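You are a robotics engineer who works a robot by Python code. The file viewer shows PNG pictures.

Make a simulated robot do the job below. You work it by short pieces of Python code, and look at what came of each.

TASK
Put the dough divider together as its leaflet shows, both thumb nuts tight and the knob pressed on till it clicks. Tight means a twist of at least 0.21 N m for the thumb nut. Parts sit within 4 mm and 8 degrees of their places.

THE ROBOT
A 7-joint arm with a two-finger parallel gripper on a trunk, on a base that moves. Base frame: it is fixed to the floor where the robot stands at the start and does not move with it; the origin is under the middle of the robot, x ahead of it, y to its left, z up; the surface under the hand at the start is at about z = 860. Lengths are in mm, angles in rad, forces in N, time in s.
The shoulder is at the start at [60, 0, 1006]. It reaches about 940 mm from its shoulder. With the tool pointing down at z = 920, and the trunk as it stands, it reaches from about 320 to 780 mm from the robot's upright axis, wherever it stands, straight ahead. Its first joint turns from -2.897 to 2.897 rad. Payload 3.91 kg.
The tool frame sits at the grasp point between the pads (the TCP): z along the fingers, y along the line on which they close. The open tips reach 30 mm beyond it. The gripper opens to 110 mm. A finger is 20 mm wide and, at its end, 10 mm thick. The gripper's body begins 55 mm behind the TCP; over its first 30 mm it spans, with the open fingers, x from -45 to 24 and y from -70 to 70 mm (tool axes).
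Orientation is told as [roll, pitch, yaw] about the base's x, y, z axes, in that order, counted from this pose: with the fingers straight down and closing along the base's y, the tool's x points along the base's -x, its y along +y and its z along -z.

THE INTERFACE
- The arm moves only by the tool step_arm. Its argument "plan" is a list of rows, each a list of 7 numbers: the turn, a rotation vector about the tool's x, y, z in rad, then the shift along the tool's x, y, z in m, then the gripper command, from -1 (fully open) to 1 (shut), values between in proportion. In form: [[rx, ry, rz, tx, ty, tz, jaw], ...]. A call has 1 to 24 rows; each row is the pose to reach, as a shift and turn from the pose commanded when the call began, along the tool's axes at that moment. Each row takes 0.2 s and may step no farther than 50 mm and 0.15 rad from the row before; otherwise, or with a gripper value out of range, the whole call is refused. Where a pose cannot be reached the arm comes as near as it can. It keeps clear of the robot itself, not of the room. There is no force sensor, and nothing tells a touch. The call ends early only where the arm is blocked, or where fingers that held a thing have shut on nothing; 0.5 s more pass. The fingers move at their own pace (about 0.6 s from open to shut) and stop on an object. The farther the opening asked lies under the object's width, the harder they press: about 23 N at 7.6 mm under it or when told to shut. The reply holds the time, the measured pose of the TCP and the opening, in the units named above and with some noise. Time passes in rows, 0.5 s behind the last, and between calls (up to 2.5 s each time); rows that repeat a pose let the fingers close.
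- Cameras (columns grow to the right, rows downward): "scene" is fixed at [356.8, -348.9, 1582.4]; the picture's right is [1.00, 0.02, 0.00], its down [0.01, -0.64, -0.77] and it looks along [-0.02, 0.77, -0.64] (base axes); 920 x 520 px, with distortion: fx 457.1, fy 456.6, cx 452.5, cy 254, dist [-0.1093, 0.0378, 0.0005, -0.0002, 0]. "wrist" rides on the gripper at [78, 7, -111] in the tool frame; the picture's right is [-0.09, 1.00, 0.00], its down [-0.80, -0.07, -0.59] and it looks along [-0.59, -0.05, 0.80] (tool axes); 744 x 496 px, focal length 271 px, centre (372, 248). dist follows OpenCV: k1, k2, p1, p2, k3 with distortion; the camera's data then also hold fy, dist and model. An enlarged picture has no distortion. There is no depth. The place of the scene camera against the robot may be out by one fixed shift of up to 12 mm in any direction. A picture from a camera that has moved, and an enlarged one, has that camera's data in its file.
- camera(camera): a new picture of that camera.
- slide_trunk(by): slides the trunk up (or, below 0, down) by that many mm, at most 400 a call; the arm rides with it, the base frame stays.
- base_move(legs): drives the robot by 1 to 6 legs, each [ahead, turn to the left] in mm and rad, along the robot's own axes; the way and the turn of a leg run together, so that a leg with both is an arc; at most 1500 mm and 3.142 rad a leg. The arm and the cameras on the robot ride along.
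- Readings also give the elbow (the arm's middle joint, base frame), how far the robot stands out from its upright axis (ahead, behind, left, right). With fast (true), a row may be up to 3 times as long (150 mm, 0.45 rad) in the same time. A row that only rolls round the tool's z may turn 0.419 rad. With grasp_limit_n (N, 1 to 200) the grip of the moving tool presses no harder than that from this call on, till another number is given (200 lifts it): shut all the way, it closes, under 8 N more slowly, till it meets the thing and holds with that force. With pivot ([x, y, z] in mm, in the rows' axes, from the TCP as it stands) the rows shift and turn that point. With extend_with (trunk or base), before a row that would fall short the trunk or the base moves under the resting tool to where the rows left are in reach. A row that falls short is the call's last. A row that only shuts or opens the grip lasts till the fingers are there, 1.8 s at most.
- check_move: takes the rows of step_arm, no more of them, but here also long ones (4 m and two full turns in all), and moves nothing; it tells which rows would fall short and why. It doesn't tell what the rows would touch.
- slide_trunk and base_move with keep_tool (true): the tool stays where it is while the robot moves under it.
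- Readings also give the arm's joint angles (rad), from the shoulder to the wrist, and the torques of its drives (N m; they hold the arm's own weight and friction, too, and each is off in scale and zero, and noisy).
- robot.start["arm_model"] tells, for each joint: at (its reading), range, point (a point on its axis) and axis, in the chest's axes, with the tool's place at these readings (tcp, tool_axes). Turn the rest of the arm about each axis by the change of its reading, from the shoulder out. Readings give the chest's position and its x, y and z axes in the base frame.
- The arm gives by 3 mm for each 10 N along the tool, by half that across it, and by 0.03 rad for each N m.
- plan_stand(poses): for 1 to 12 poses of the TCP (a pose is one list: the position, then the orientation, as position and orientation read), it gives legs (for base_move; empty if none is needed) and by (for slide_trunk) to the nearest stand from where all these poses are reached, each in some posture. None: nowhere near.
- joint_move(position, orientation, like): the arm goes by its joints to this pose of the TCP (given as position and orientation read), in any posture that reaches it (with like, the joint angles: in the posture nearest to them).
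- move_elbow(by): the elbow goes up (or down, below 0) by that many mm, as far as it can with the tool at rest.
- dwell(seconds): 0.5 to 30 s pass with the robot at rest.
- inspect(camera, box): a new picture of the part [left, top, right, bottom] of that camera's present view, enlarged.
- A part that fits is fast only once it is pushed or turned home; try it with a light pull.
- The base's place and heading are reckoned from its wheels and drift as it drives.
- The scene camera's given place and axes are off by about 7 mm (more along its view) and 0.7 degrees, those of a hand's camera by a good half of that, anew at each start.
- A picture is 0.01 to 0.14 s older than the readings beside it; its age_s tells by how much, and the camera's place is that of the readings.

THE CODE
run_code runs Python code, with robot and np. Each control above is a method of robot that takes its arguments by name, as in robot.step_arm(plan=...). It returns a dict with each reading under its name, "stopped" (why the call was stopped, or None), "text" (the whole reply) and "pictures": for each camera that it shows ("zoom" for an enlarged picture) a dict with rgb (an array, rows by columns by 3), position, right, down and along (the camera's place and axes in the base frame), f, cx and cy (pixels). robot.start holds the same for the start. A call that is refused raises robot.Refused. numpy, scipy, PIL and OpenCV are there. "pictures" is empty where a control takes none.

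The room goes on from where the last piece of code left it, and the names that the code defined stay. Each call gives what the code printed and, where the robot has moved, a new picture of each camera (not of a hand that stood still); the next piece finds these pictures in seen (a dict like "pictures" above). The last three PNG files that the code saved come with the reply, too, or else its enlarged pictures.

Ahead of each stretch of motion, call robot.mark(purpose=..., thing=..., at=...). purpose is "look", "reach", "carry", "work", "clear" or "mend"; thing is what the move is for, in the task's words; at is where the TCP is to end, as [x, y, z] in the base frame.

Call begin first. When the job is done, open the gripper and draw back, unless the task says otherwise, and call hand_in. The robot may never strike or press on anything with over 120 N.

Request:
begin()

```text
The code runs in /workdir/runs/start0.
time_s: 0.0
position: [193.0, 363.2, 1199.5]
orientation: [0.001, 0.0, 0.0]
width: 110.0
joint angles: [-0.442, -0.007, 0.771, 1.634, 0.005, 1.513, 1.213]
joint torques: [0.75, -7.16, 0.33, -6.69, 0.04, 0.05, 0.1]
elbow: [69.2, 37.4, 1384.9]
trunk travel left (down, up): [-451.0, 159.0]
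robot x, y, heading: [0.6, -3.8, -0.003]
stands out: [250.0, 250.0, 434.0, 258.0]
chest position: [-0.0, -0.4, 1005.7]
chest axes: [[1.0, 0.0, 0.0], [0.0, 1.0, -0.0002], [0.0, 0.0002, 1.0]]
at 0 s; pictures: scene, wrist
```

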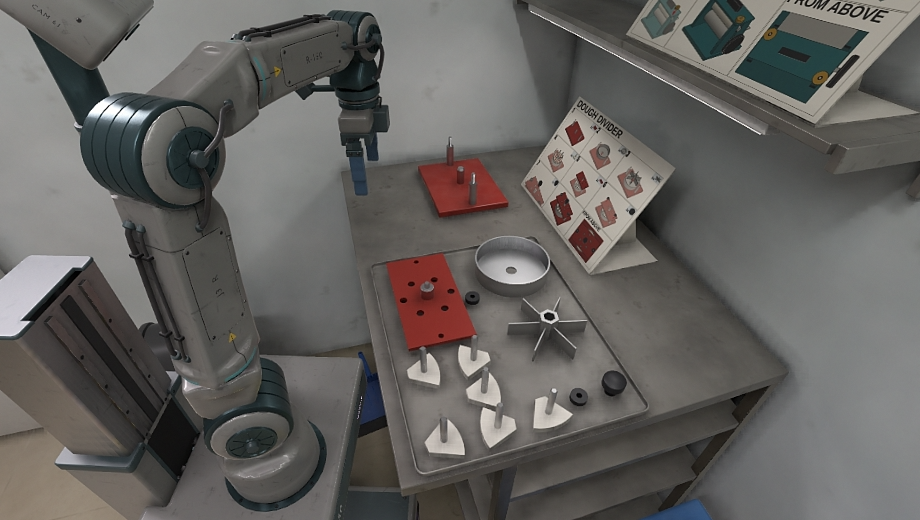

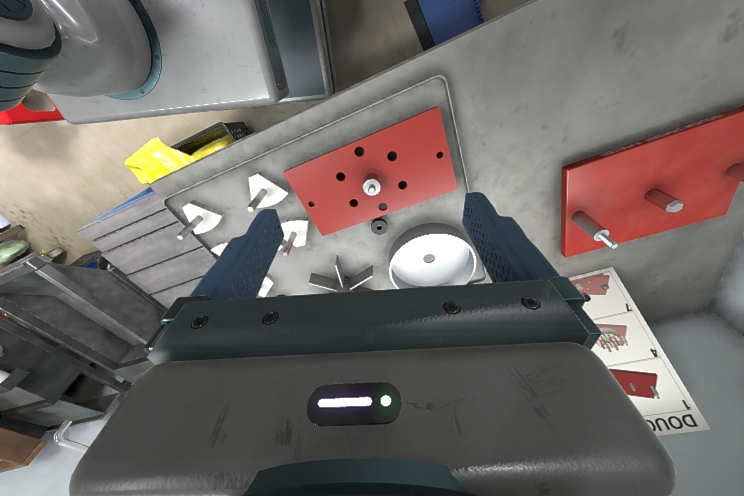

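```python
print(robot.start.keys())
print(robot.start['arm_model'])
r=robot.inspect(camera='scene',box=[515,90,685,280])
z=r['pictures']['zoom']
print({k:v for k,v in z.items() if k!='rgb'}, z['rgb'].shape)
print({k:v for k,v in robot.start['pictures']['scene'].items() if k!='rgb'})
print({k:v for k,v in robot.start['pictures']['wrist'].items() if k!='rgb'})
```

```text
dict_keys(['stopped', 'text', 'time_s', 'position', 'orientation', 'width', 'joint angles', 'joint torques', 'elbow', 'trunk travel left (down, up)', 'robot x, y, heading', 'stands out', 'chest position', 'chest axes', 'pictures', 'arm_model'])
{'at': [-0.44192, -0.00768, 0.77213, 1.63328, 0.00524, 1.5139, 1.21353], 'range': [[-2.86234, 2.86234], [-1.46608, 2.05949], [-2.56563, 2.56563], [0.03491, 2.56563], [-2.86234, 2.86234], [-2.00713, 2.00713], [-3.00197, 3.00197]], 'point': [[60.0, -0.1, -159.9], [60.0, -0.2, 0.1], [59.2, -0.6, 114.1], [70.6, 33.9, 380.3], [110.2, 140.8, 411.6], [193.3, 363.4, 398.1], [193.3, 363.4, 328.1]], 'axis': [[0.0, 0.0002, -1.0], [-0.4277, 0.9039, 0.0002], [-0.0069, -0.0034, 1.0], [-0.937, 0.3493, -0.0053], [0.3491, 0.9354, -0.0568], [-0.9369, 0.3496, 0.0], [0.0, 0.0001, -1.0]], 'slides': [False, False, False, False, False, False, False], 'tcp': [193.3, 363.4, 193.1], 'tool_axes': [[-1.0, -0.0001, 0.0], [-0.0001, 1.0, 0.0001], [0.0, 0.0001, -1.0]]}
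{'position': array([ 356.8, -348.9, 1582.4]), 'right': array([0.9998, 0.0198, 0.    ]), 'down': array([ 0.0127, -0.6373, -0.7705]), 'along': array([-0.0153,  0.7704, -0.6374]), 'f': 1196.2, 'cx': 61.0, 'cy': 447.6, 'age_s': 0.081} (518, 920, 3)
{'position': array([ 356.8, -348.9, 1582.4]), 'right': array([0.9998, 0.0198, 0.    ]), 'down': array([ 0.0127, -0.6373, -0.7705]), 'along': array([-0.0153,  0.7704, -0.6374]), 'f': 457.1, 'cx': 452.5, 'cy': 254.0, 'fy': 456.6, 'dist': array([-0.1093,  0.0378,  0.0005, -0.0002,  0.    ]), 'model': 'radial', 'age_s': 0.081}
{'position': array([ 115.4,  370.4, 1310.7]), 'right': array([8.780e-02, 9.961e-01, 9.000e-04]), 'down': array([ 0.8011, -0.0711,  0.5944]), 'along': array([ 0.5921, -0.0515, -0.8042]), 'f': 271.2, 'cx': 372.0, 'cy': 248.0, 'age_s': 0.091}
at 0 s; pictures: 002_zoom.png
```

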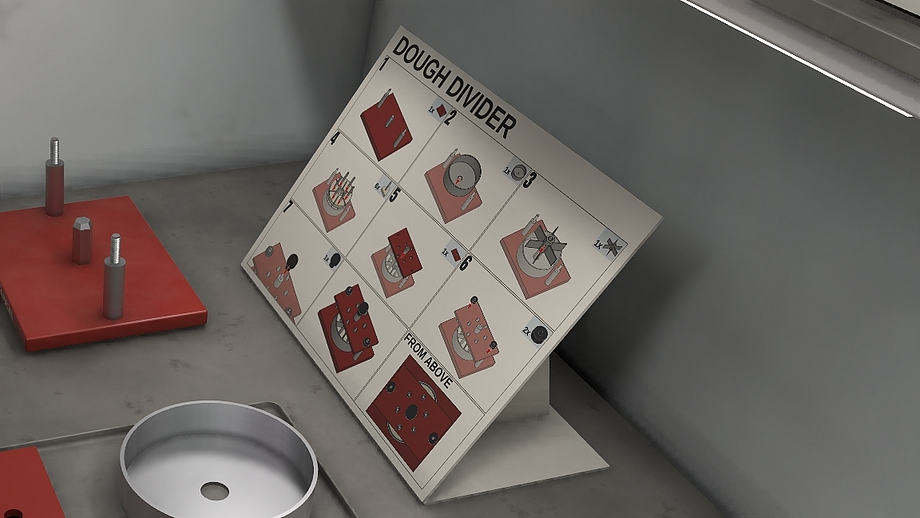

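```python
import cv2
from PIL import Image
def zoom(cam,box,name=None):
    r=robot.inspect(camera=cam,box=box)
    z=r['pictures']['zoom']
    if name: Image.fromarray(z['rgb']).save(name)
    return z
za=zoom('scene',[520,95,660,174],'a.png')
zb=zoom('scene',[520,150,660,229],'b.png')
zc=zoom('scene',[535,195,675,274],'c.png')
print(za['f'])
```

```text
2805.0
at 0 s; pictures: a.png, b.png, c.png
```

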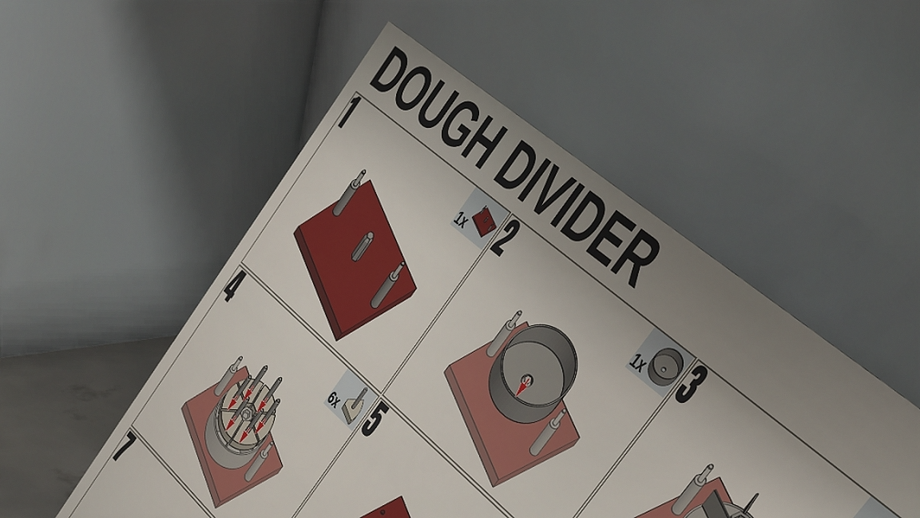

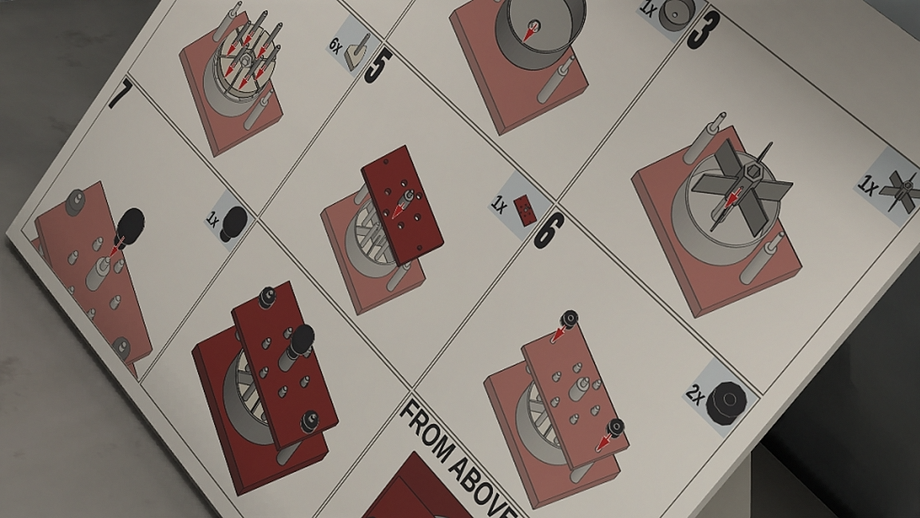

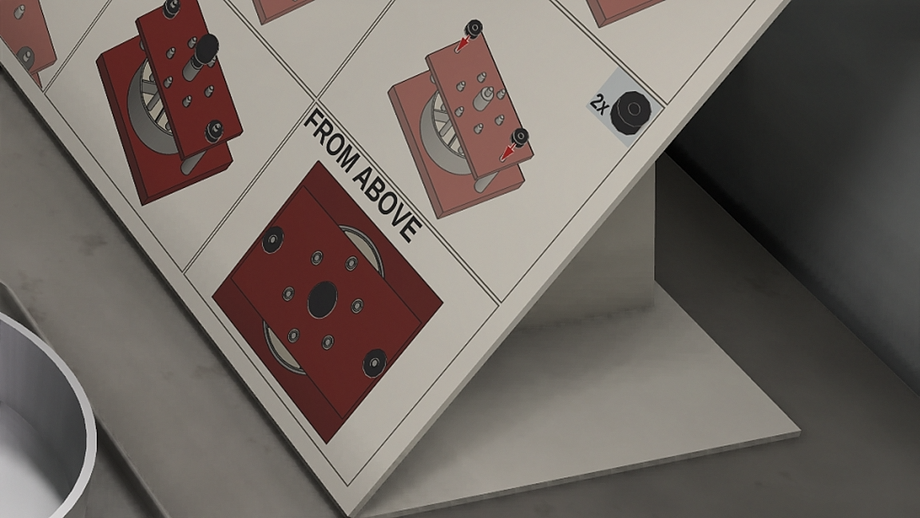

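```python
z1=zoom('scene',[400,135,540,225],'a.png')
z2=zoom('scene',[450,225,600,365],'b.png')
z3=zoom('scene',[380,245,500,355],'c.png')
for z in (z1,z2,z3): print(z['f'],z['cx'],z['cy'])
```

```text
2586.1 359.4 682.0
1660.9 191.7 106.6
2132.6 518.8 42.0
at 0 s; pictures: a.png, b.png, c.png
```

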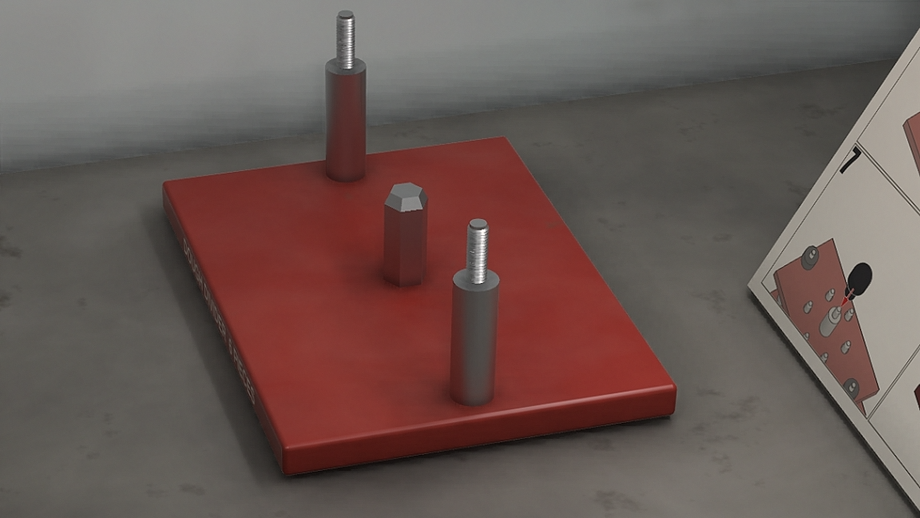

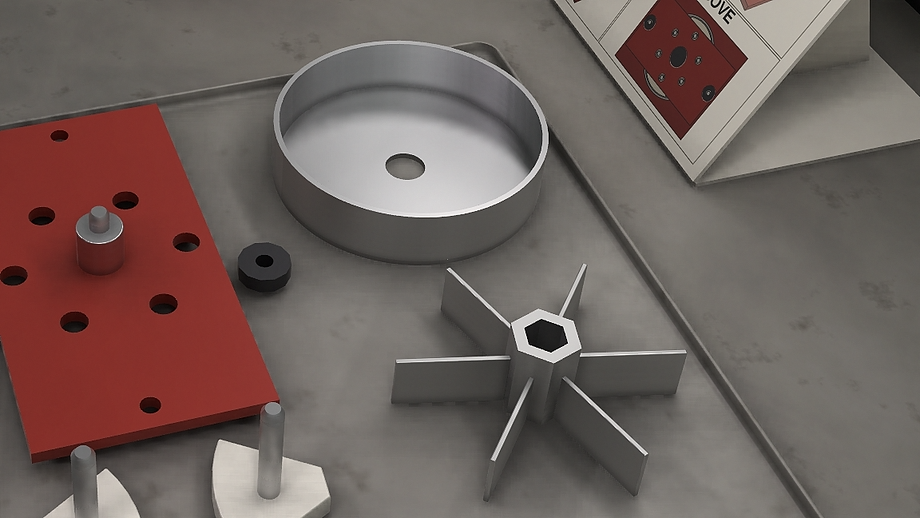

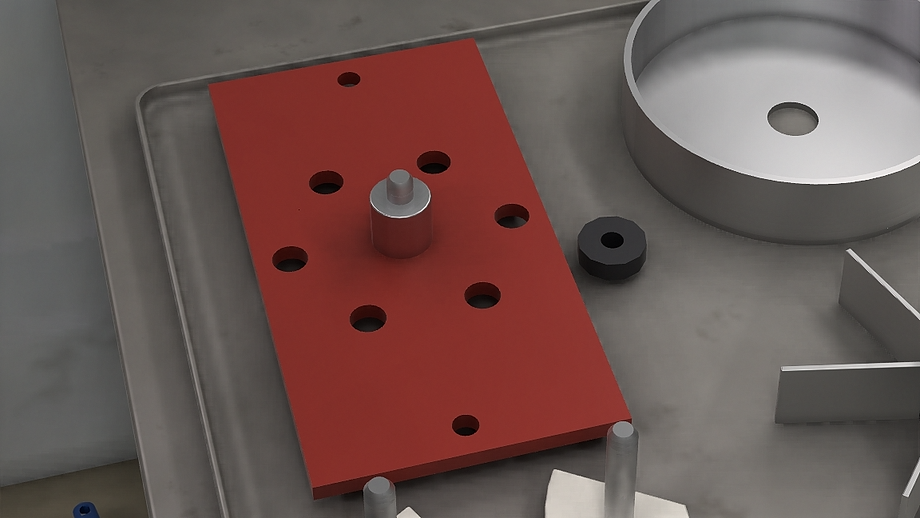

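```python
z4=zoom('scene',[390,325,540,410],'a.png')
z5=zoom('scene',[410,385,560,470],'b.png')
z6=zoom('scene',[510,355,660,440],'c.png')
for z in (z4,z5,z6): print(z['f'],z['cx'],z['cy'])
```

```text
2704.9 384.1 -421.5
2621.9 267.4 -759.2
2583.6 -313.1 -575.6
at 0 s; pictures: a.png, b.png, c.png
```

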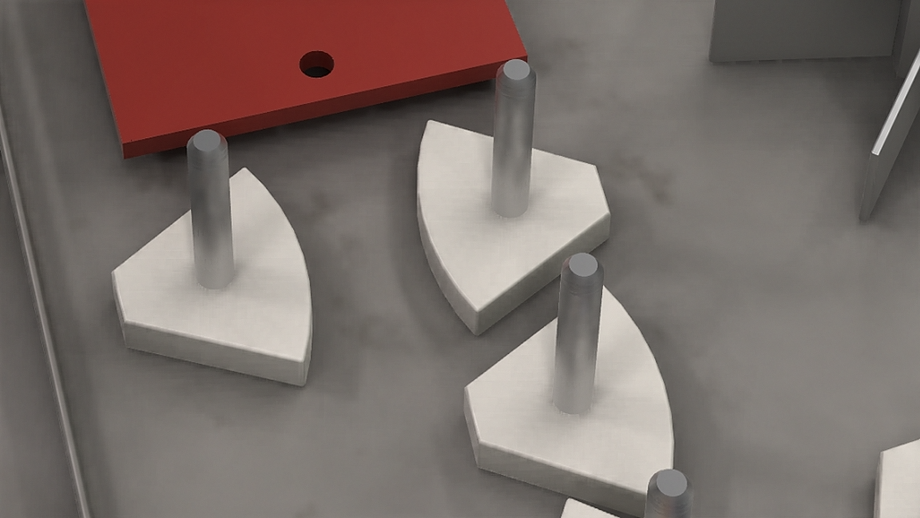

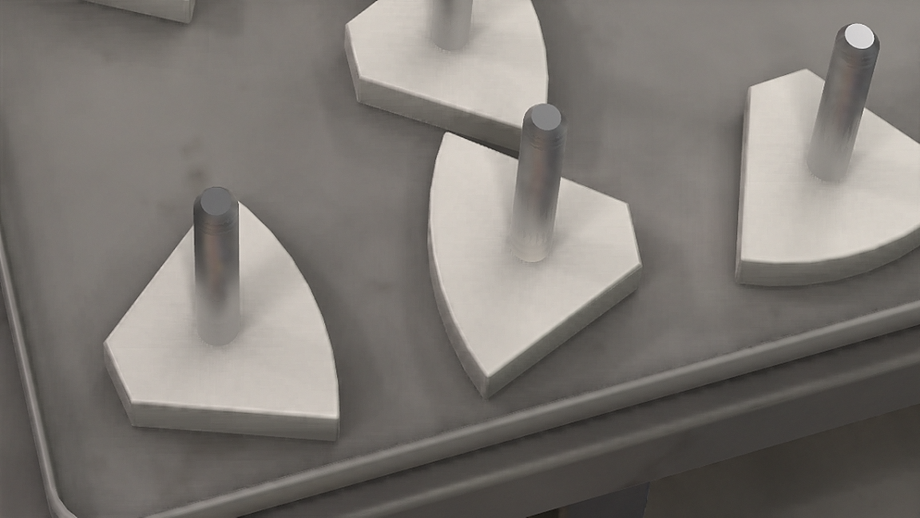

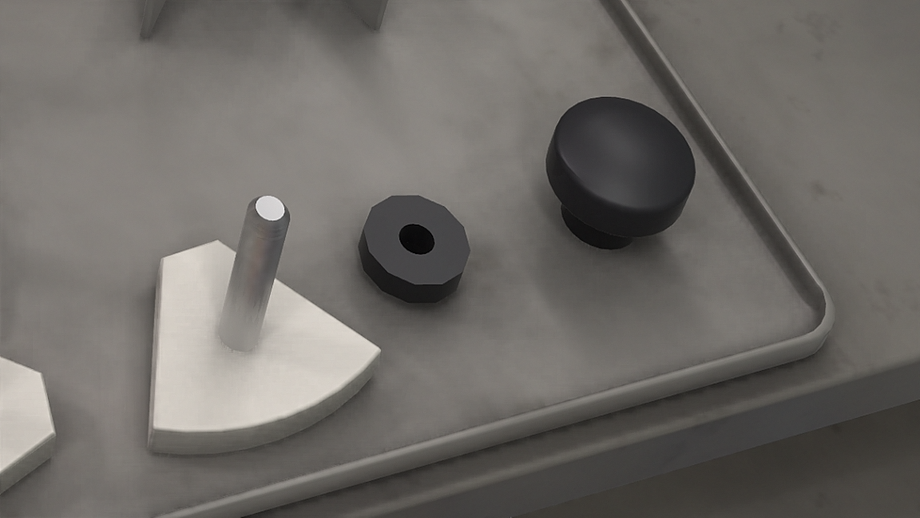

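```python
w1=zoom('wrist',[270,90,480,250],'a.png')
w2=zoom('wrist',[540,100,744,270],'b.png')
w3=zoom('wrist',[160,160,340,300],'c.png')
for z in (w1,w2,w3): print(z['f'],z['cx'],z['cy'],z['rgb'].shape,z['position'],z['along'])
def ray(c,u,v):
    if 'dist' in c:
        K=np.array([[c['f'],0,c['cx']],[0,c['fy'],c['cy']],[0,0,1]])
        x,y=cv2.undistortPoints(np.array([[[u,v]]],float),K,np.array(c['dist']))[0,0]
    else:
        x=(u-c['cx'])/c['f']; y=(v-c['cy'])/c['f']
    d=x*np.array(c['right'])+y*np.array(c['down'])+np.array(c['along'])
    return np.array(c['position'],float),d/np.linalg.norm(d)
def onz(c,u,v,z):
    o,d=ray(c,u,v); return o+d*(z-o[2])/d[2]
def proj(c,P):
    P=np.atleast_2d(P)-np.array(c['position'])
    X=P@np.array(c['right']);Y=P@np.array(c['down']);Z=P@np.array(c['along'])
    x=X/Z;y=Y/Z
    if 'dist' in c:
        k1,k2,p1,p2,k3=c['dist'];r2=x*x+y*y;s=1+k1*r2+k2*r2**2+k3*r2**3
        x,y=x*s+2*p1*x*y+p2*(r2+2*x*x),y*s+p1*(r2+2*y*y)+2*p2*x*y
    return np.stack([c['cx']+c['f']*x,c['cy']+c.get('fy',c['f'])*y],1)
def tri(*obs):
    A=np.zeros((3,3));b=np.zeros(3);R=[]
    for c,u,v in obs:
        o,d=ray(c,u,v);M=np.eye(3)-np.outer(d,d);A+=M;b+=M@o;R.append((o,M))
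    P=np.linalg.solve(A,b)
    return P,[float(np.linalg.norm(M@(P-o))) for o,M in R]
np.set_printoptions(precision=3,suppress=True,linewidth=150)
```

```text
840.8 362.7 489.8 (496, 744, 3) [ 115.4  370.4 1310.7] [ 0.5921 -0.0515 -0.8042]
791.3 -341.4 431.8 (496, 744, 3) [ 115.4  370.4 1310.7] [ 0.5921 -0.0515 -0.8042]
960.9 804.2 311.8 (496, 744, 3) [ 115.4  370.4 1310.7] [ 0.5921 -0.0515 -0.8042]
at 0 s; pictures: a.png, b.png, c.png
```

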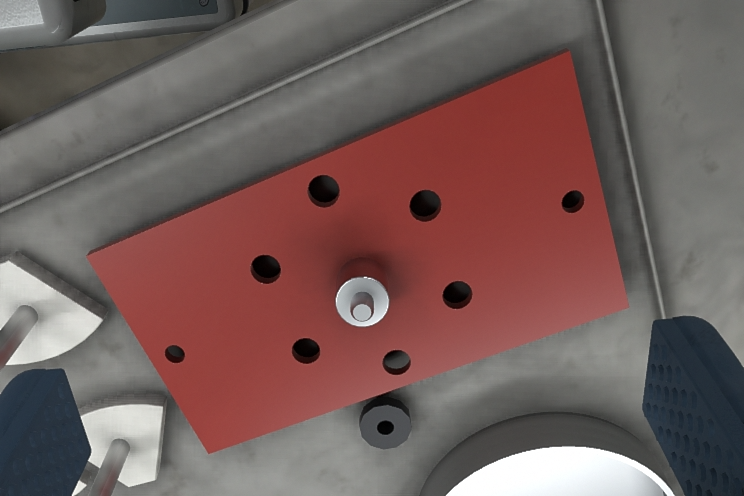

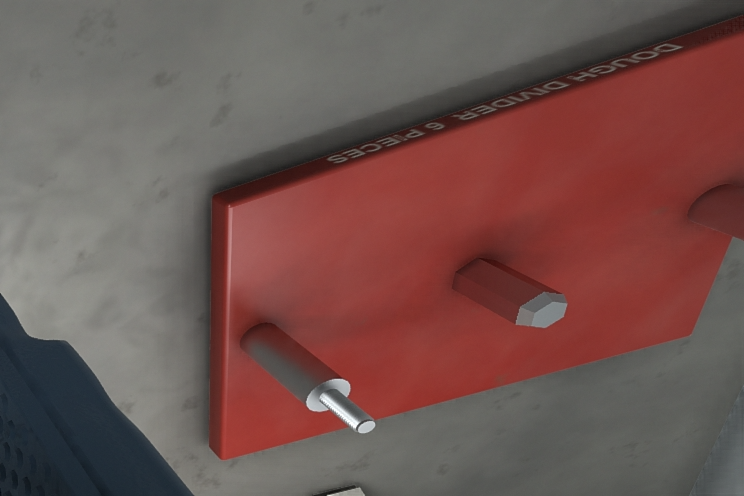

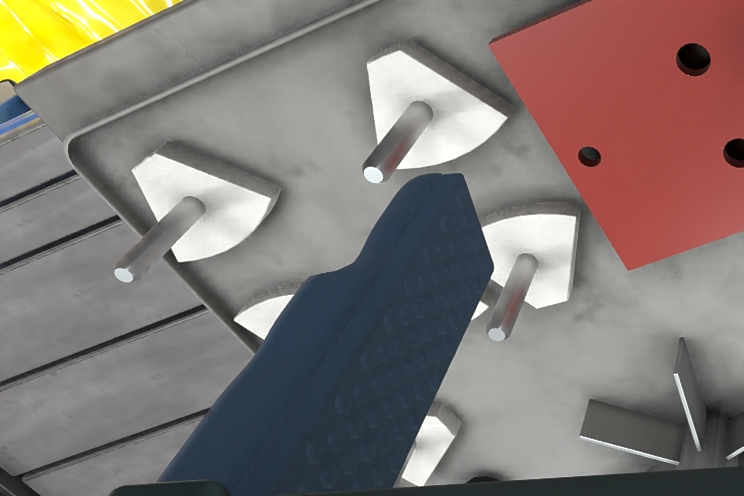

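```python
C0={
'tp_h_far':[(z3,348.5,79),(w1,573,201)],
'tp_h_near':[(z3,465.5,425),(w1,175,354)],
'tp_c_fl':[(z3,208,85),(w1,570,52)],
'tp_c_fr':[(z3,474,39),(w1,629,307)],
'tp_c_nl':[(z3,313,488),(w1,88,256)],
'tp_c_nr':[(z3,632,419),(w1,209,454)],
'tp_stud':[(z3,399.5,177),(w1,362,312)],
'nut1':[(z3,612,240),(w1,385,427)],
'stud_near':[(z1,478,223),(w2,366,426)],
'hex':[(z1,405.5,190),(w2,549,314)],
'b_nl':[(z1,284,448),(w2,231,206)],
'b_nr':[(z1,675,385),(w2,224,459)],
'b_fr':[(z1,505,138),(w2,692,335)],
'wA':[(z4,206.5,140),(w3,374,175)],
'wB':[(z4,516,69),(w3,496,334)],
'wD':[(z5,216,201),(w3,123.5,275)],
}
for k,o in C0.items():
    P,e=tri(*o);print(k,P,np.round(e,2))
```

```text
tp_h_far [256.524 463.068 886.275] [1.63 1.63]
tp_h_near [324.332 244.655 881.622] [2.21 2.21]
tp_c_fl [187.751 457.217 886.54 ] [2.74 2.74]
tp_c_fr [317.763 497.299 884.834] [1.08 1.08]
tp_c_nl [263.564 211.009 880.518] [3.04 3.04]
tp_c_nr [394.57  250.268 880.413] [1.76 1.76]
tp_stud [290.377 354.112 921.939] [1.71 1.71]
nut1 [387.028 359.859 877.749] [1.06 1.06]
stud_near [390.551 717.819 977.573] [0.94 0.94]
hex [356.676 825.998 935.262] [0.64 0.64]
b_nl [301.526 671.723 883.53 ] [1.43 1.43]
b_nr [491.147 732.612 880.141] [0.51 0.51]
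b_fr [413.35  986.183 881.837] [0.19 0.19]
wA [295.954 166.18  939.367] [2.65 2.65]
wB [387.545 194.981 939.15 ] [1.38 1.38]
wD [338.041  29.128 936.945] [2.76 2.76]
at 0 s; pictures: none, as the robot has not moved
```

```python
S0=robot.start['pictures']['scene'];W0=robot.start['pictures']['wrist']
for p in [(403,488),(341,172),(370,325),(789,369),(520,147)]:
    print(p,onz(S0,*p,862))
for p in [(149,185),(540,0),(340,93)]:
    print(p,onz(W0,*p,862))
print('knob',onz(z6,625,150,900),'nut2',onz(z6,417,238,876),'star',onz(z2,546,335,905),'pan',onz(z2,405,166,868))
def P(x,y,z,yaw=0): return [x,y,z,0,0,yaw]
print(robot.plan_stand(poses=[P(322,934,1000),P(357,826,920),P(338,29,930),P(650,130,890),P(290,354,900)])['text'])
zoom('scene',[0,230,460,520],'a.png');zoom('wrist',[0,0,500,200],'b.png');zoom('scene',[330,330,700,520],'c.png');
```

```text
(403, 488) [274.004 -50.465 862.   ]
(341, 172) [-25.301 926.808 862.   ]
(370, 325) [171.613 285.224 862.   ]
(789, 369) [1013.768  177.482  862.   ]
(520, 147) [ 563.523 1113.307  862.   ]
(149, 185) [274.23  -35.966 862.   ]
(540, 0) [ 86.73 580.42 862.  ]
(340, 93) [163.989 320.041 862.   ]
knob [637.572 129.539 900.   ] nut2 [574.517 112.892 876.   ] star [538.801 277.131 905.   ] pan [478.796 457.029 868.   ]
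legs: None
by: None
at 0 s; pictures: scene, wrist, a.png, b.png, c.png
```

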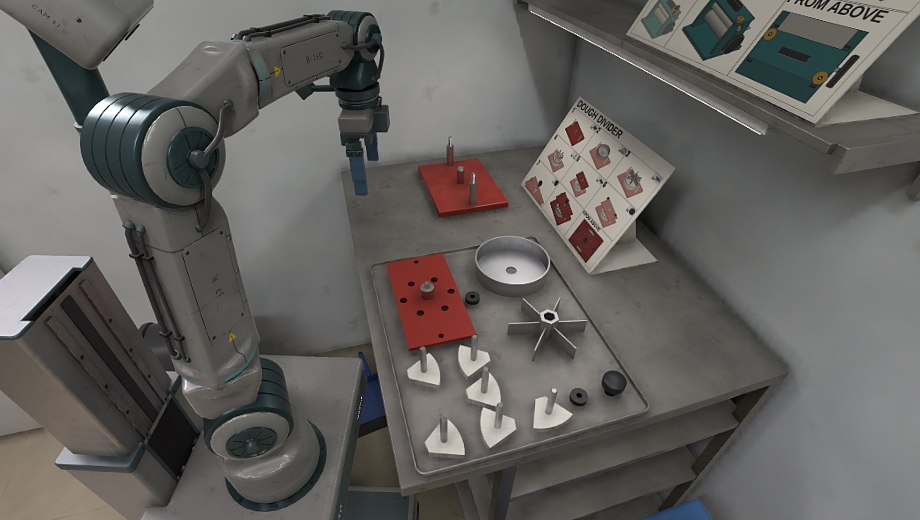

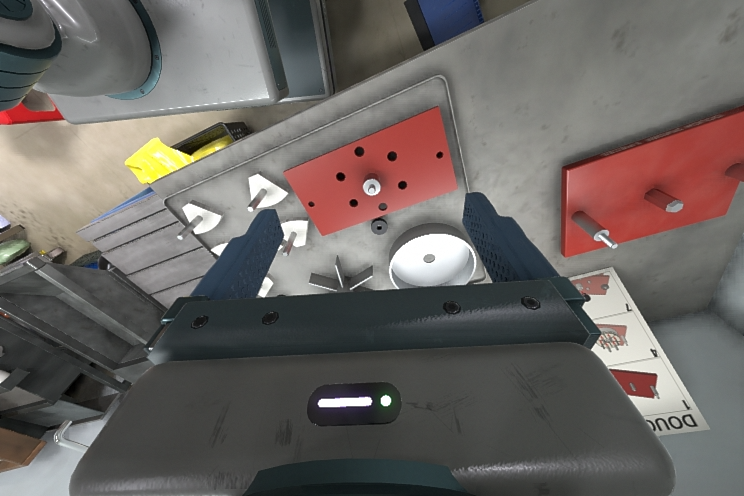

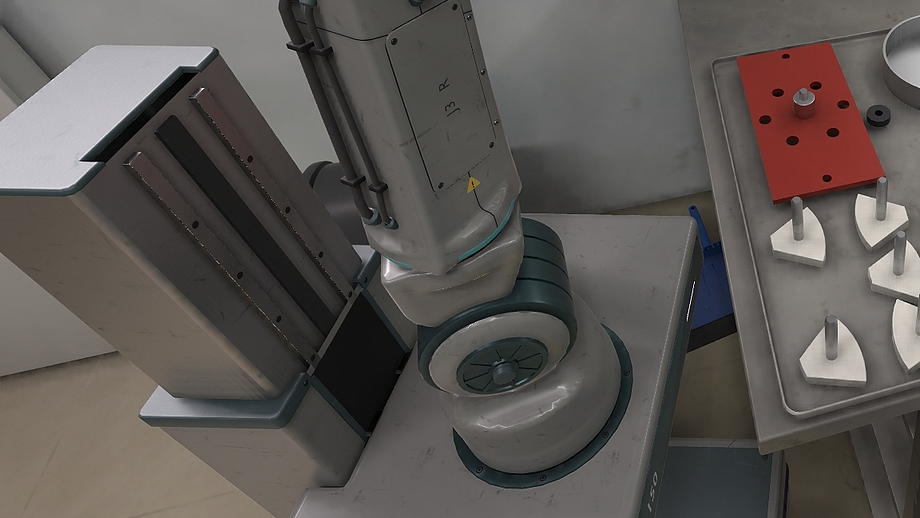

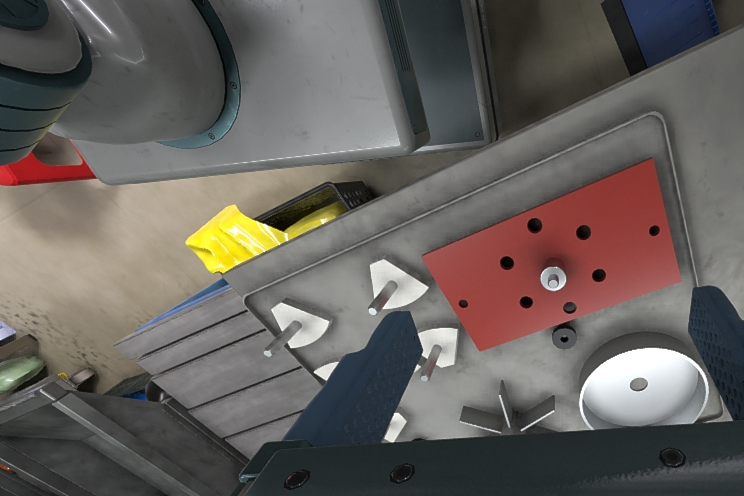

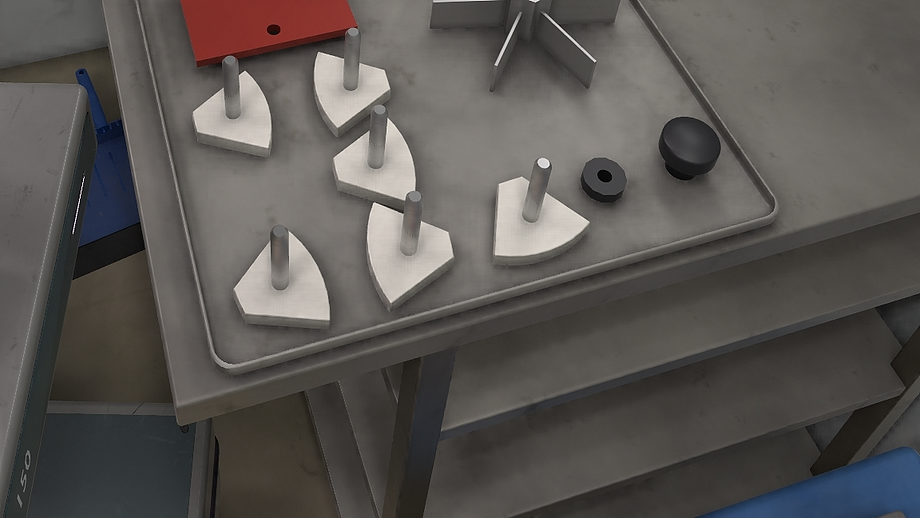

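```python
f1=zoom('scene',[320,330,420,450],'a.png');f2=zoom('wrist',[240,0,500,120],'b.png');f3=zoom('scene',[90,290,230,400],'c.png')
for n,p in [('dp handle',(360,352)),('dp c',(358,436)),('dp c2',(387,425)),('wall',(0,436)),('wall2',(57,428)),('wall3',(325,353)),('wall4',(371,343)),('bin',(150,335))]:
    print(n,onz(S0,*p,0))
for n,p in [('dp',(404,3)),('dp',(424,48)),('dp',(484,22)),('dp',(478,0)),('yellow',(126,163)),('basket',(222,122)),('basket',(246,124)),('red',(60,118)),('red',(0,124))]:
    print(n,onz(W0,*p,0))
print('chest corner',tri((S0,361,359),(W0,276,101)))
print('base corner',tri((S0,415,491),(W0,330,95)))
```

```text
dp handle [-69.584 887.396   0.   ]
dp c [-11.24  494.517   0.   ]
dp c2 [ 91.374 543.372   0.   ]
wall [-1409.682   424.788     0.   ]
wall2 [-1206.708   465.462     0.   ]
wall3 [-222.017  876.892    0.   ]
wall4 [-29.164 938.703  -0.   ]
bin [-1075.19    945.412     0.   ]
dp [ -3.102 497.715   0.   ]
dp [134.551 572.881   0.   ]
dp [ 75.828 793.241   0.   ]
dp [ 12.139 762.276   0.   ]
yellow [ 460.987 -862.877    0.   ]
basket [ 323.182 -320.091    0.   ]
basket [ 340.699 -216.254    0.   ]
red [  244.146 -1028.323     0.   ]
red [  243.624 -1315.197     0.   ]
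chest corner (array([164.962, 215.948, 838.489]), [3.788201868910667, 3.7882018689106625])
base corner (array([236.415, 210.635, 213.502]), [0.8696578228774104, 0.8696578228773788])
at 0 s; pictures: a.png, b.png, c.png
```

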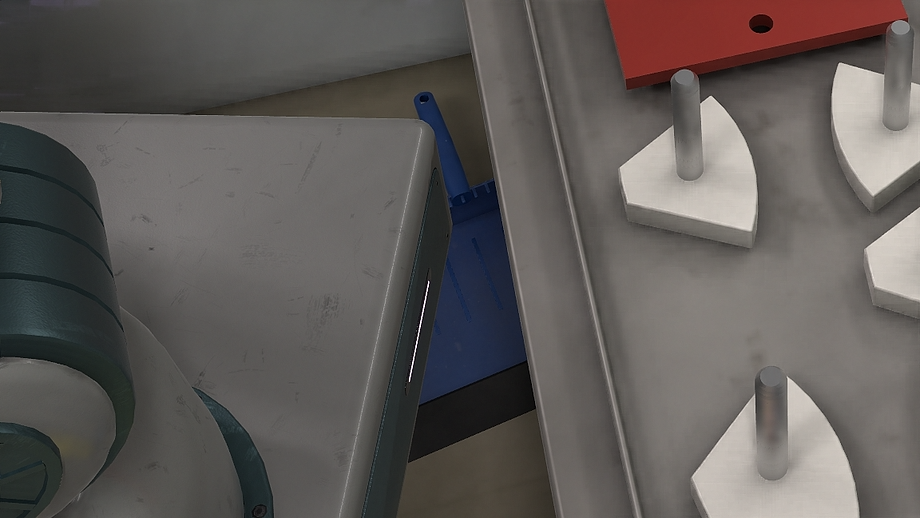

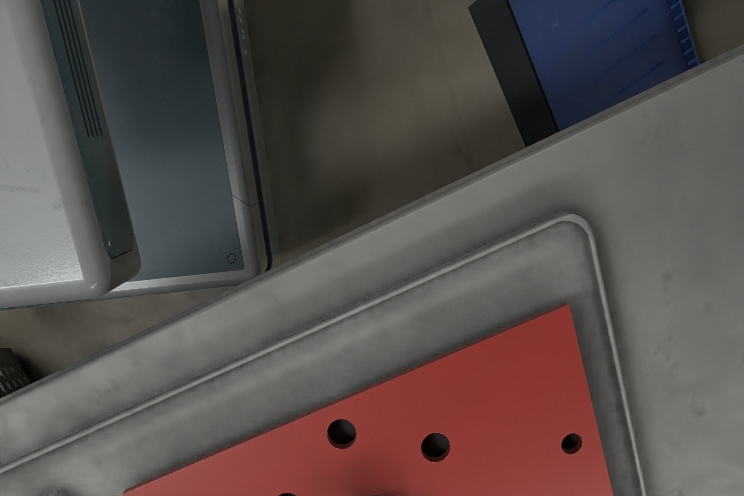

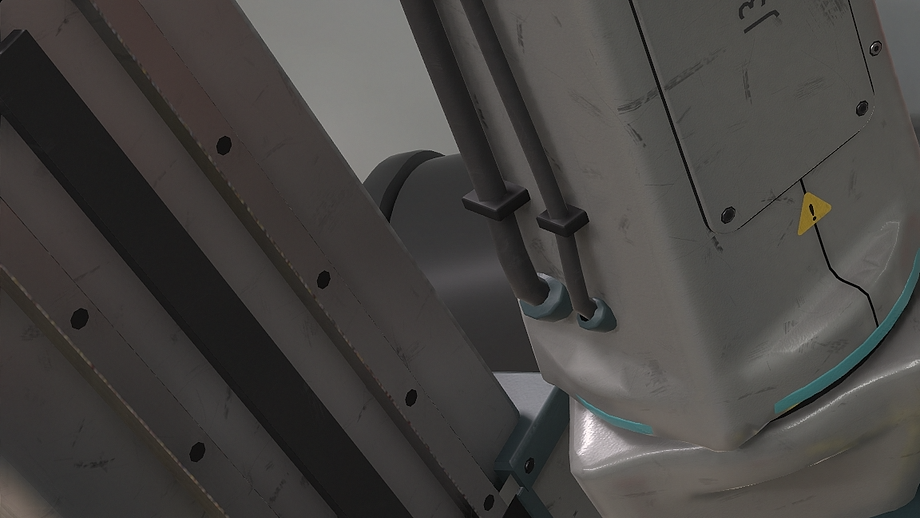

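```python
th=np.arctan2(0.293,0.956)
U=np.array([np.cos(th),np.sin(th)]);V=np.array([-np.sin(th),np.cos(th)])
def legs_end(legs,x=0.6,y=-3.8,h=-0.003):
    for d,a in legs:
        if abs(a)<1e-6: x+=d*np.cos(h);y+=d*np.sin(h)
        else:
            R=d/a;x+=R*(np.sin(h+a)-np.sin(h));y-=R*(np.cos(h+a)-np.cos(h));h+=a
    return x,y,h
for ps in ([P(322,934,980)],[P(357,826,950)],[P(322,934,980),P(338,29,950)],[P(322,934,980),P(637,130,910)],[P(322,934,980),P(290,354,930)],[P(357,826,950),P(338,29,950),P(290,354,930),P(637,130,910)]):
    r=robot.plan_stand(poses=ps)
    s=''
    if r.get('legs') is not None:
        x,y,h=legs_end(r['legs']);s=(round(x),round(y),round(h,3),'uv',round(U@[x,y]),round(V@[x,y]))
    print(ps,r.get('legs'),r.get('by'),s)
g1=zoom('scene',[0,330,200,520],'a.png');g2=zoom('scene',[330,440,560,520],'b.png');g3=zoom('scene',[0,0,460,260],'c.png')
```

```text
[[322, 934, 980, 0, 0, 0]] None None 
[[357, 826, 950, 0, 0, 0]] [[0.0, -1.571], [-300.0, 0.0], [0.0, 1.833]] -100.0 (2, 296, 0.259, 'uv', 88, 283)
[[322, 934, 980, 0, 0, 0], [338, 29, 950, 0, 0, 0]] None None 
[[322, 934, 980, 0, 0, 0], [637, 130, 910, 0, 0, 0]] None None 
[[322, 934, 980, 0, 0, 0], [290, 354, 930, 0, 0, 0]] None None 
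[[357, 826, 950, 0, 0, 0], [338, 29, 950, 0, 0, 0], [290, 354, 930, 0, 0, 0], [637, 130, 910, 0, 0, 0]] [[0.0, 1.25], [237.2, 0.0], [0.0, -0.988]] -100.0 (76, 221, 0.259, 'uv', 138, 189)
at 0 s; pictures: scene, wrist, a.png, b.png, c.png
```

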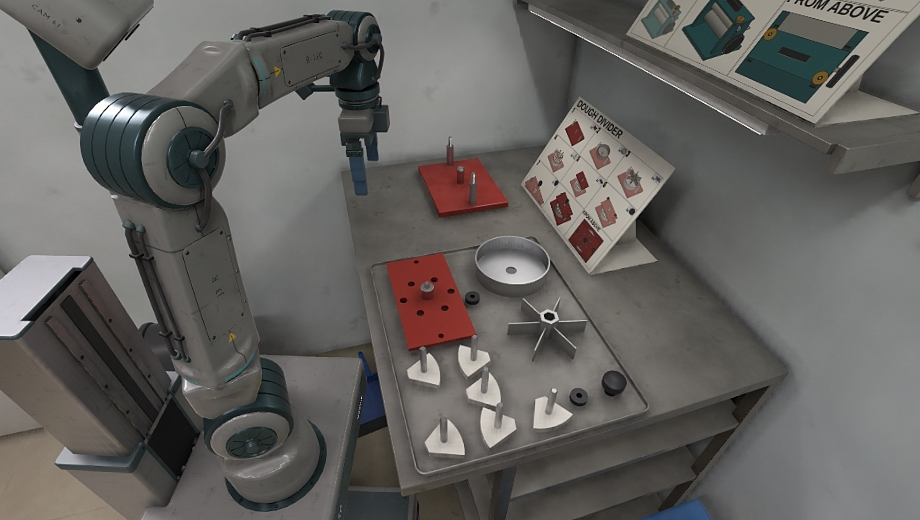

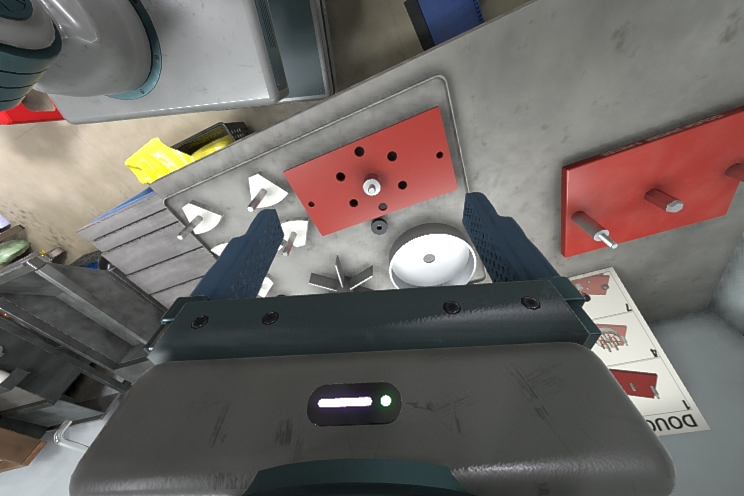

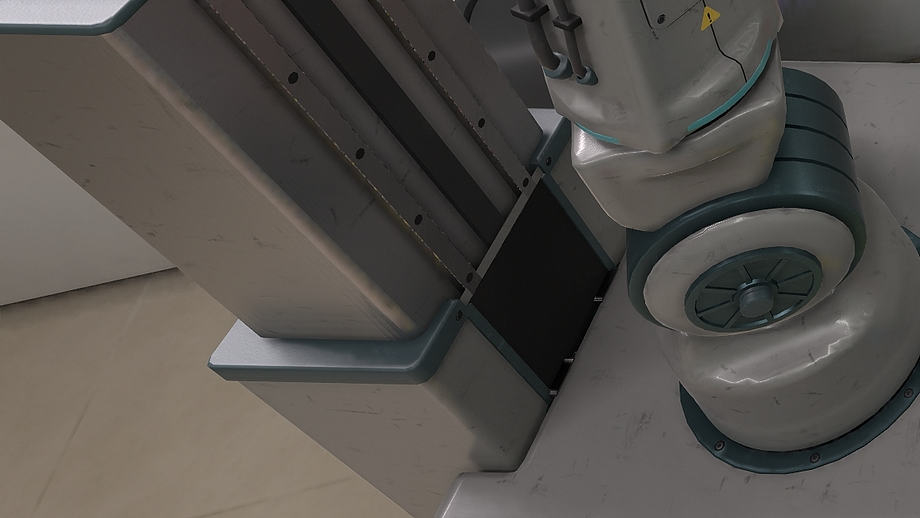

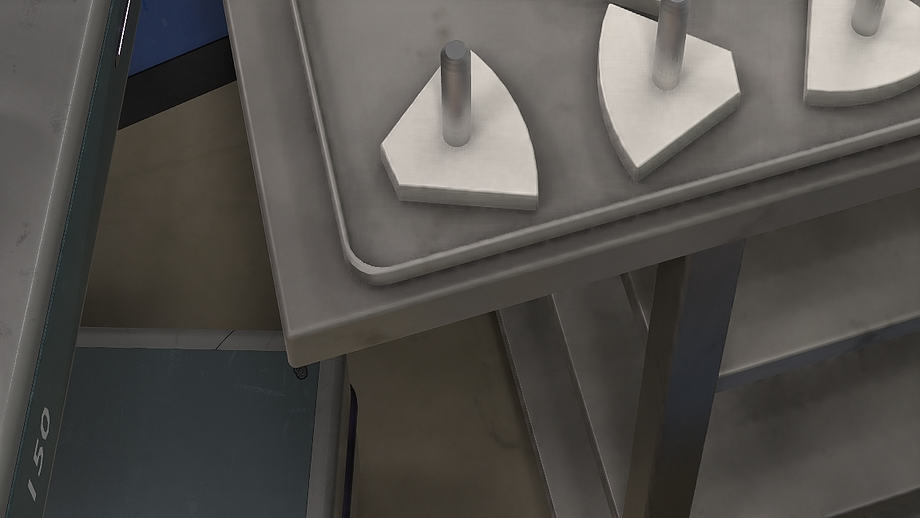

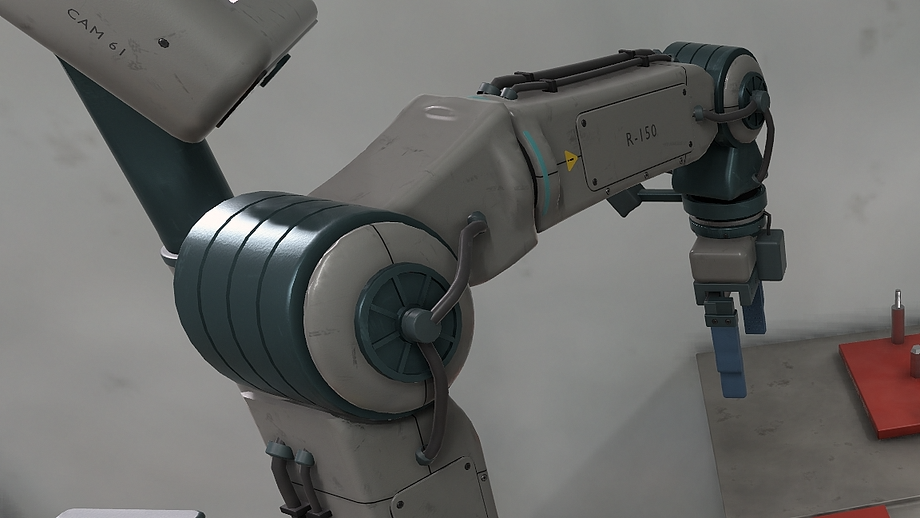

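```python
def uv(p): return np.array([U@p[:2],V@p[:2]])
print('chest top',tri((f1,432,130),(f2,108,292)))
print('chest bot',tri((f1,452,222),(f2,140,270)))
print('base screw',tri((g2,301,372),(f2,231,259)))
print('bumper',tri((g2,354,387),(f2,270,270)))
for z in (200,100,50): print(z,onz(f2,270,265,z),onz(f2,240,10,z),onz(f2,252,10,z),onz(f2,258,100,z))
print('chest front',onz(W0,70,123,830),onz(W0,270,104,830))
print('dustpan',[uv(onz(f2,*p,0)) for p in [(468,8),(525,146),(700,66)]],[uv(onz(f1,*p,0)) for p in [(408,462),(535,409)]])
print('bench edge',[uv(onz(f2,*p,860)) for p in [(0,392),(240,283),(740,47)]],[uv(onz(g2,*p,860)) for p in [(286,337),(226,0)]])
for z in (820,600,400,150): print(z,'leg',uv(onz(g2,657,262,z)),'shelves',[uv(onz(g2,*p,z)) for p in [(622,275),(549,295),(496,312)]])
print('wall',[uv(onz(f1,*p,0)) for p in [(190,112),(470,55)]],[uv(onz(g1,*p,0)) for p in [(0,304),(177,268)]])
h1=zoom('scene',[120,305,180,375],'a.png');h2=zoom('scene',[0,0,170,150],'b.png');h3=zoom('wrist',[0,0,130,140],'c.png')
```

```text
chest top (array([166.968, 216.306, 832.793]), [4.097136065448556, 4.097136065448611])
chest bot (array([166.553, 215.959, 757.029]), [3.0320499979714013, 3.0320499979713205])
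base screw (array([214.028, 183.218, 235.901]), [4.758151409412653, 4.75815140941261])
bumper (array([243.002, 214.606, 129.142]), [3.0974524141810025, 3.0974524141810016])
200 [232.679 225.862 200.   ] [ -5.36  234.379 200.   ] [ -4.236 247.141 200.   ] [ 71.033 239.982 200.   ]
100 [243.238 212.849 100.   ] [-16.232 222.132 100.   ] [-15.007 236.044 100.   ] [ 67.039 228.24  100.   ]
50 [248.517 206.343  50.   ] [-21.668 216.009  50.   ] [-20.393 230.495  50.   ] [ 65.042 222.369  50.   ]
chest front [ 171.119 -132.031  830.   ] [172.782 203.728 830.   ]
dustpan [array([141.761, 475.456]), array([304.961, 503.824]), array([308.933, 737.904])] [array([131.528, 468.032]), array([247.142, 486.975])]
bench edge [array([246.012,  83.876]), array([248.628, 232.383]), array([249.887, 481.288])] [array([ 243.614, -128.504]), array([244.913,  24.74 ])]
820 leg [ 402.65  -124.619] shelves [array([ 386.412, -125.684]), array([ 353.995, -125.08 ]), array([ 330.526, -125.615])]
600 leg [449.903 -34.149] shelves [array([428.979, -35.521]), array([387.207, -34.743]), array([356.966, -35.433])]
400 leg [492.86   48.096] shelves [array([467.676,  46.445]), array([417.4  ,  47.381]), array([381.002,  46.551])]
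150 leg [546.556 150.903] shelves [array([516.047, 148.902]), array([455.142, 150.037]), array([411.048, 149.031])]
wall [array([-40.847, 910.995]), array([247.908, 906.374])] [array([-1294.686,   822.11 ]), array([-1074.511,   815.717])]
at 0 s; pictures: a.png, b.png, c.png
```

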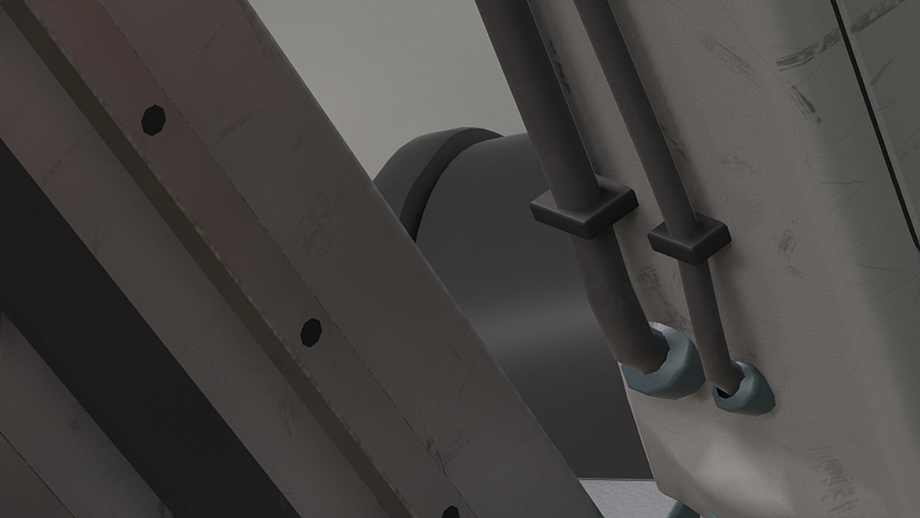

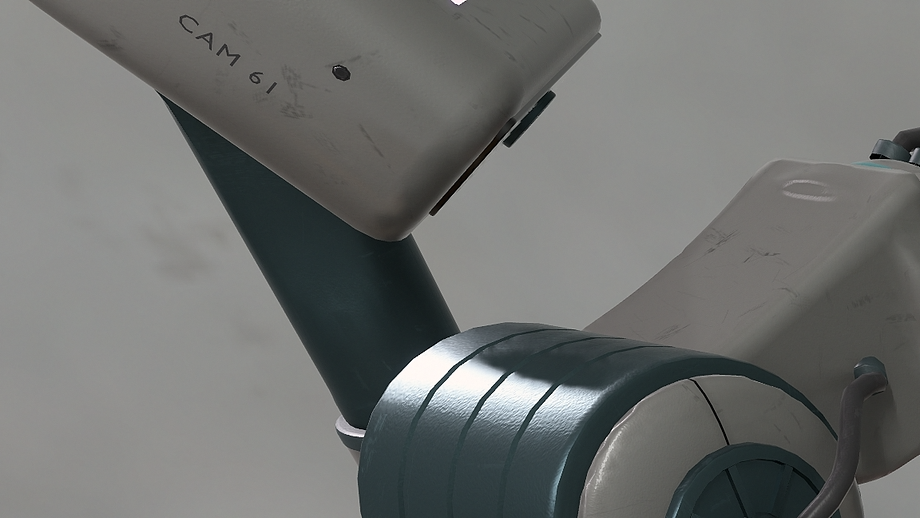

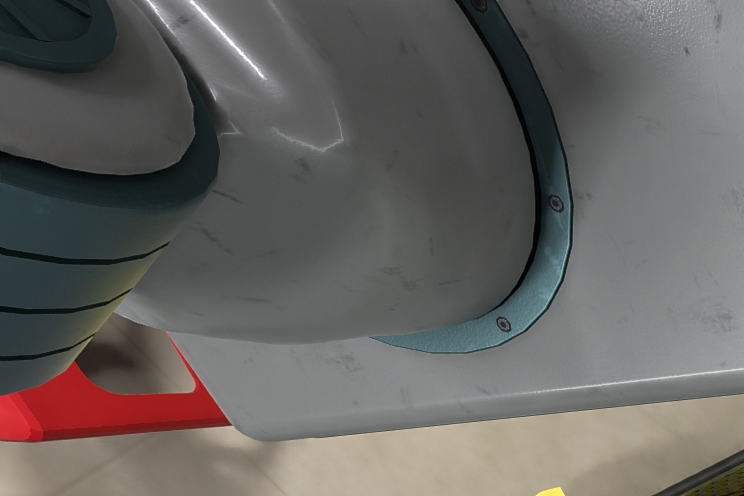

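```python
import time
def ps_(ps):
    t=time.time();r=robot.plan_stand(poses=ps);s=''
    if r.get('legs') is not None:
        x,y,h=legs_end(r['legs']);s=(round(x),round(y),round(h,3),'uv',round(U@[x,y]),round(V@[x,y]))
    print(ps,r.get('legs'),r.get('by'),s,round(time.time()-t,1))
for ps in ([P(322,934,980,1.2)],[P(322,934,1100,1.2)],[P(335,890,980,1.2)],[P(345,860,980,1.2)],[P(390,718,980,1.2)],[P(357,826,950,1.2)],[P(200,900,1000,1.2)]):
    ps_(ps)
print(robot.check_move(plan=[[0,0,0,-0.129,0.571,0.22,-1]])['text'])
```

```text
[[322, 934, 980, 0, 0, 1.2]] None None  0.8
[[322, 934, 1100, 0, 0, 1.2]] None None  0.7
[[335, 890, 980, 0, 0, 1.2]] [[0.0, -1.571], [-300.0, 0.0], [0.0, 1.833]] -100.0 (2, 296, 0.259, 'uv', 88, 283) 0.7
[[345, 860, 980, 0, 0, 1.2]] [[0.0, -1.571], [-300.0, 0.0], [0.0, 1.833]] -100.0 (2, 296, 0.259, 'uv', 88, 283) 0.7
[[390, 718, 980, 0, 0, 1.2]] [[0.0, -1.571], [-300.0, 0.0], [0.0, 1.833]] -100.0 (2, 296, 0.259, 'uv', 88, 283) 0.7
[[357, 826, 950, 0, 0, 1.2]] [[0.0, -1.571], [-300.0, 0.0], [0.0, 1.833]] -100.0 (2, 296, 0.259, 'uv', 88, 283) 0.6
[[200, 900, 1000, 0, 0, 1.2]] [[0.0, -1.571], [-300.0, 0.0], [0.0, 1.833]] -100.0 (2, 296, 0.259, 'uv', 88, 283) 0.6
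would fall short: row 1 (row 1: the arm is stretched; short by 317.0 mm and 0.0 rad; no clear posture reaches the last pose from here; with extend_with the robot looks for a place from which the rows are in reach)
at 0 s; pictures: scene, wrist
```

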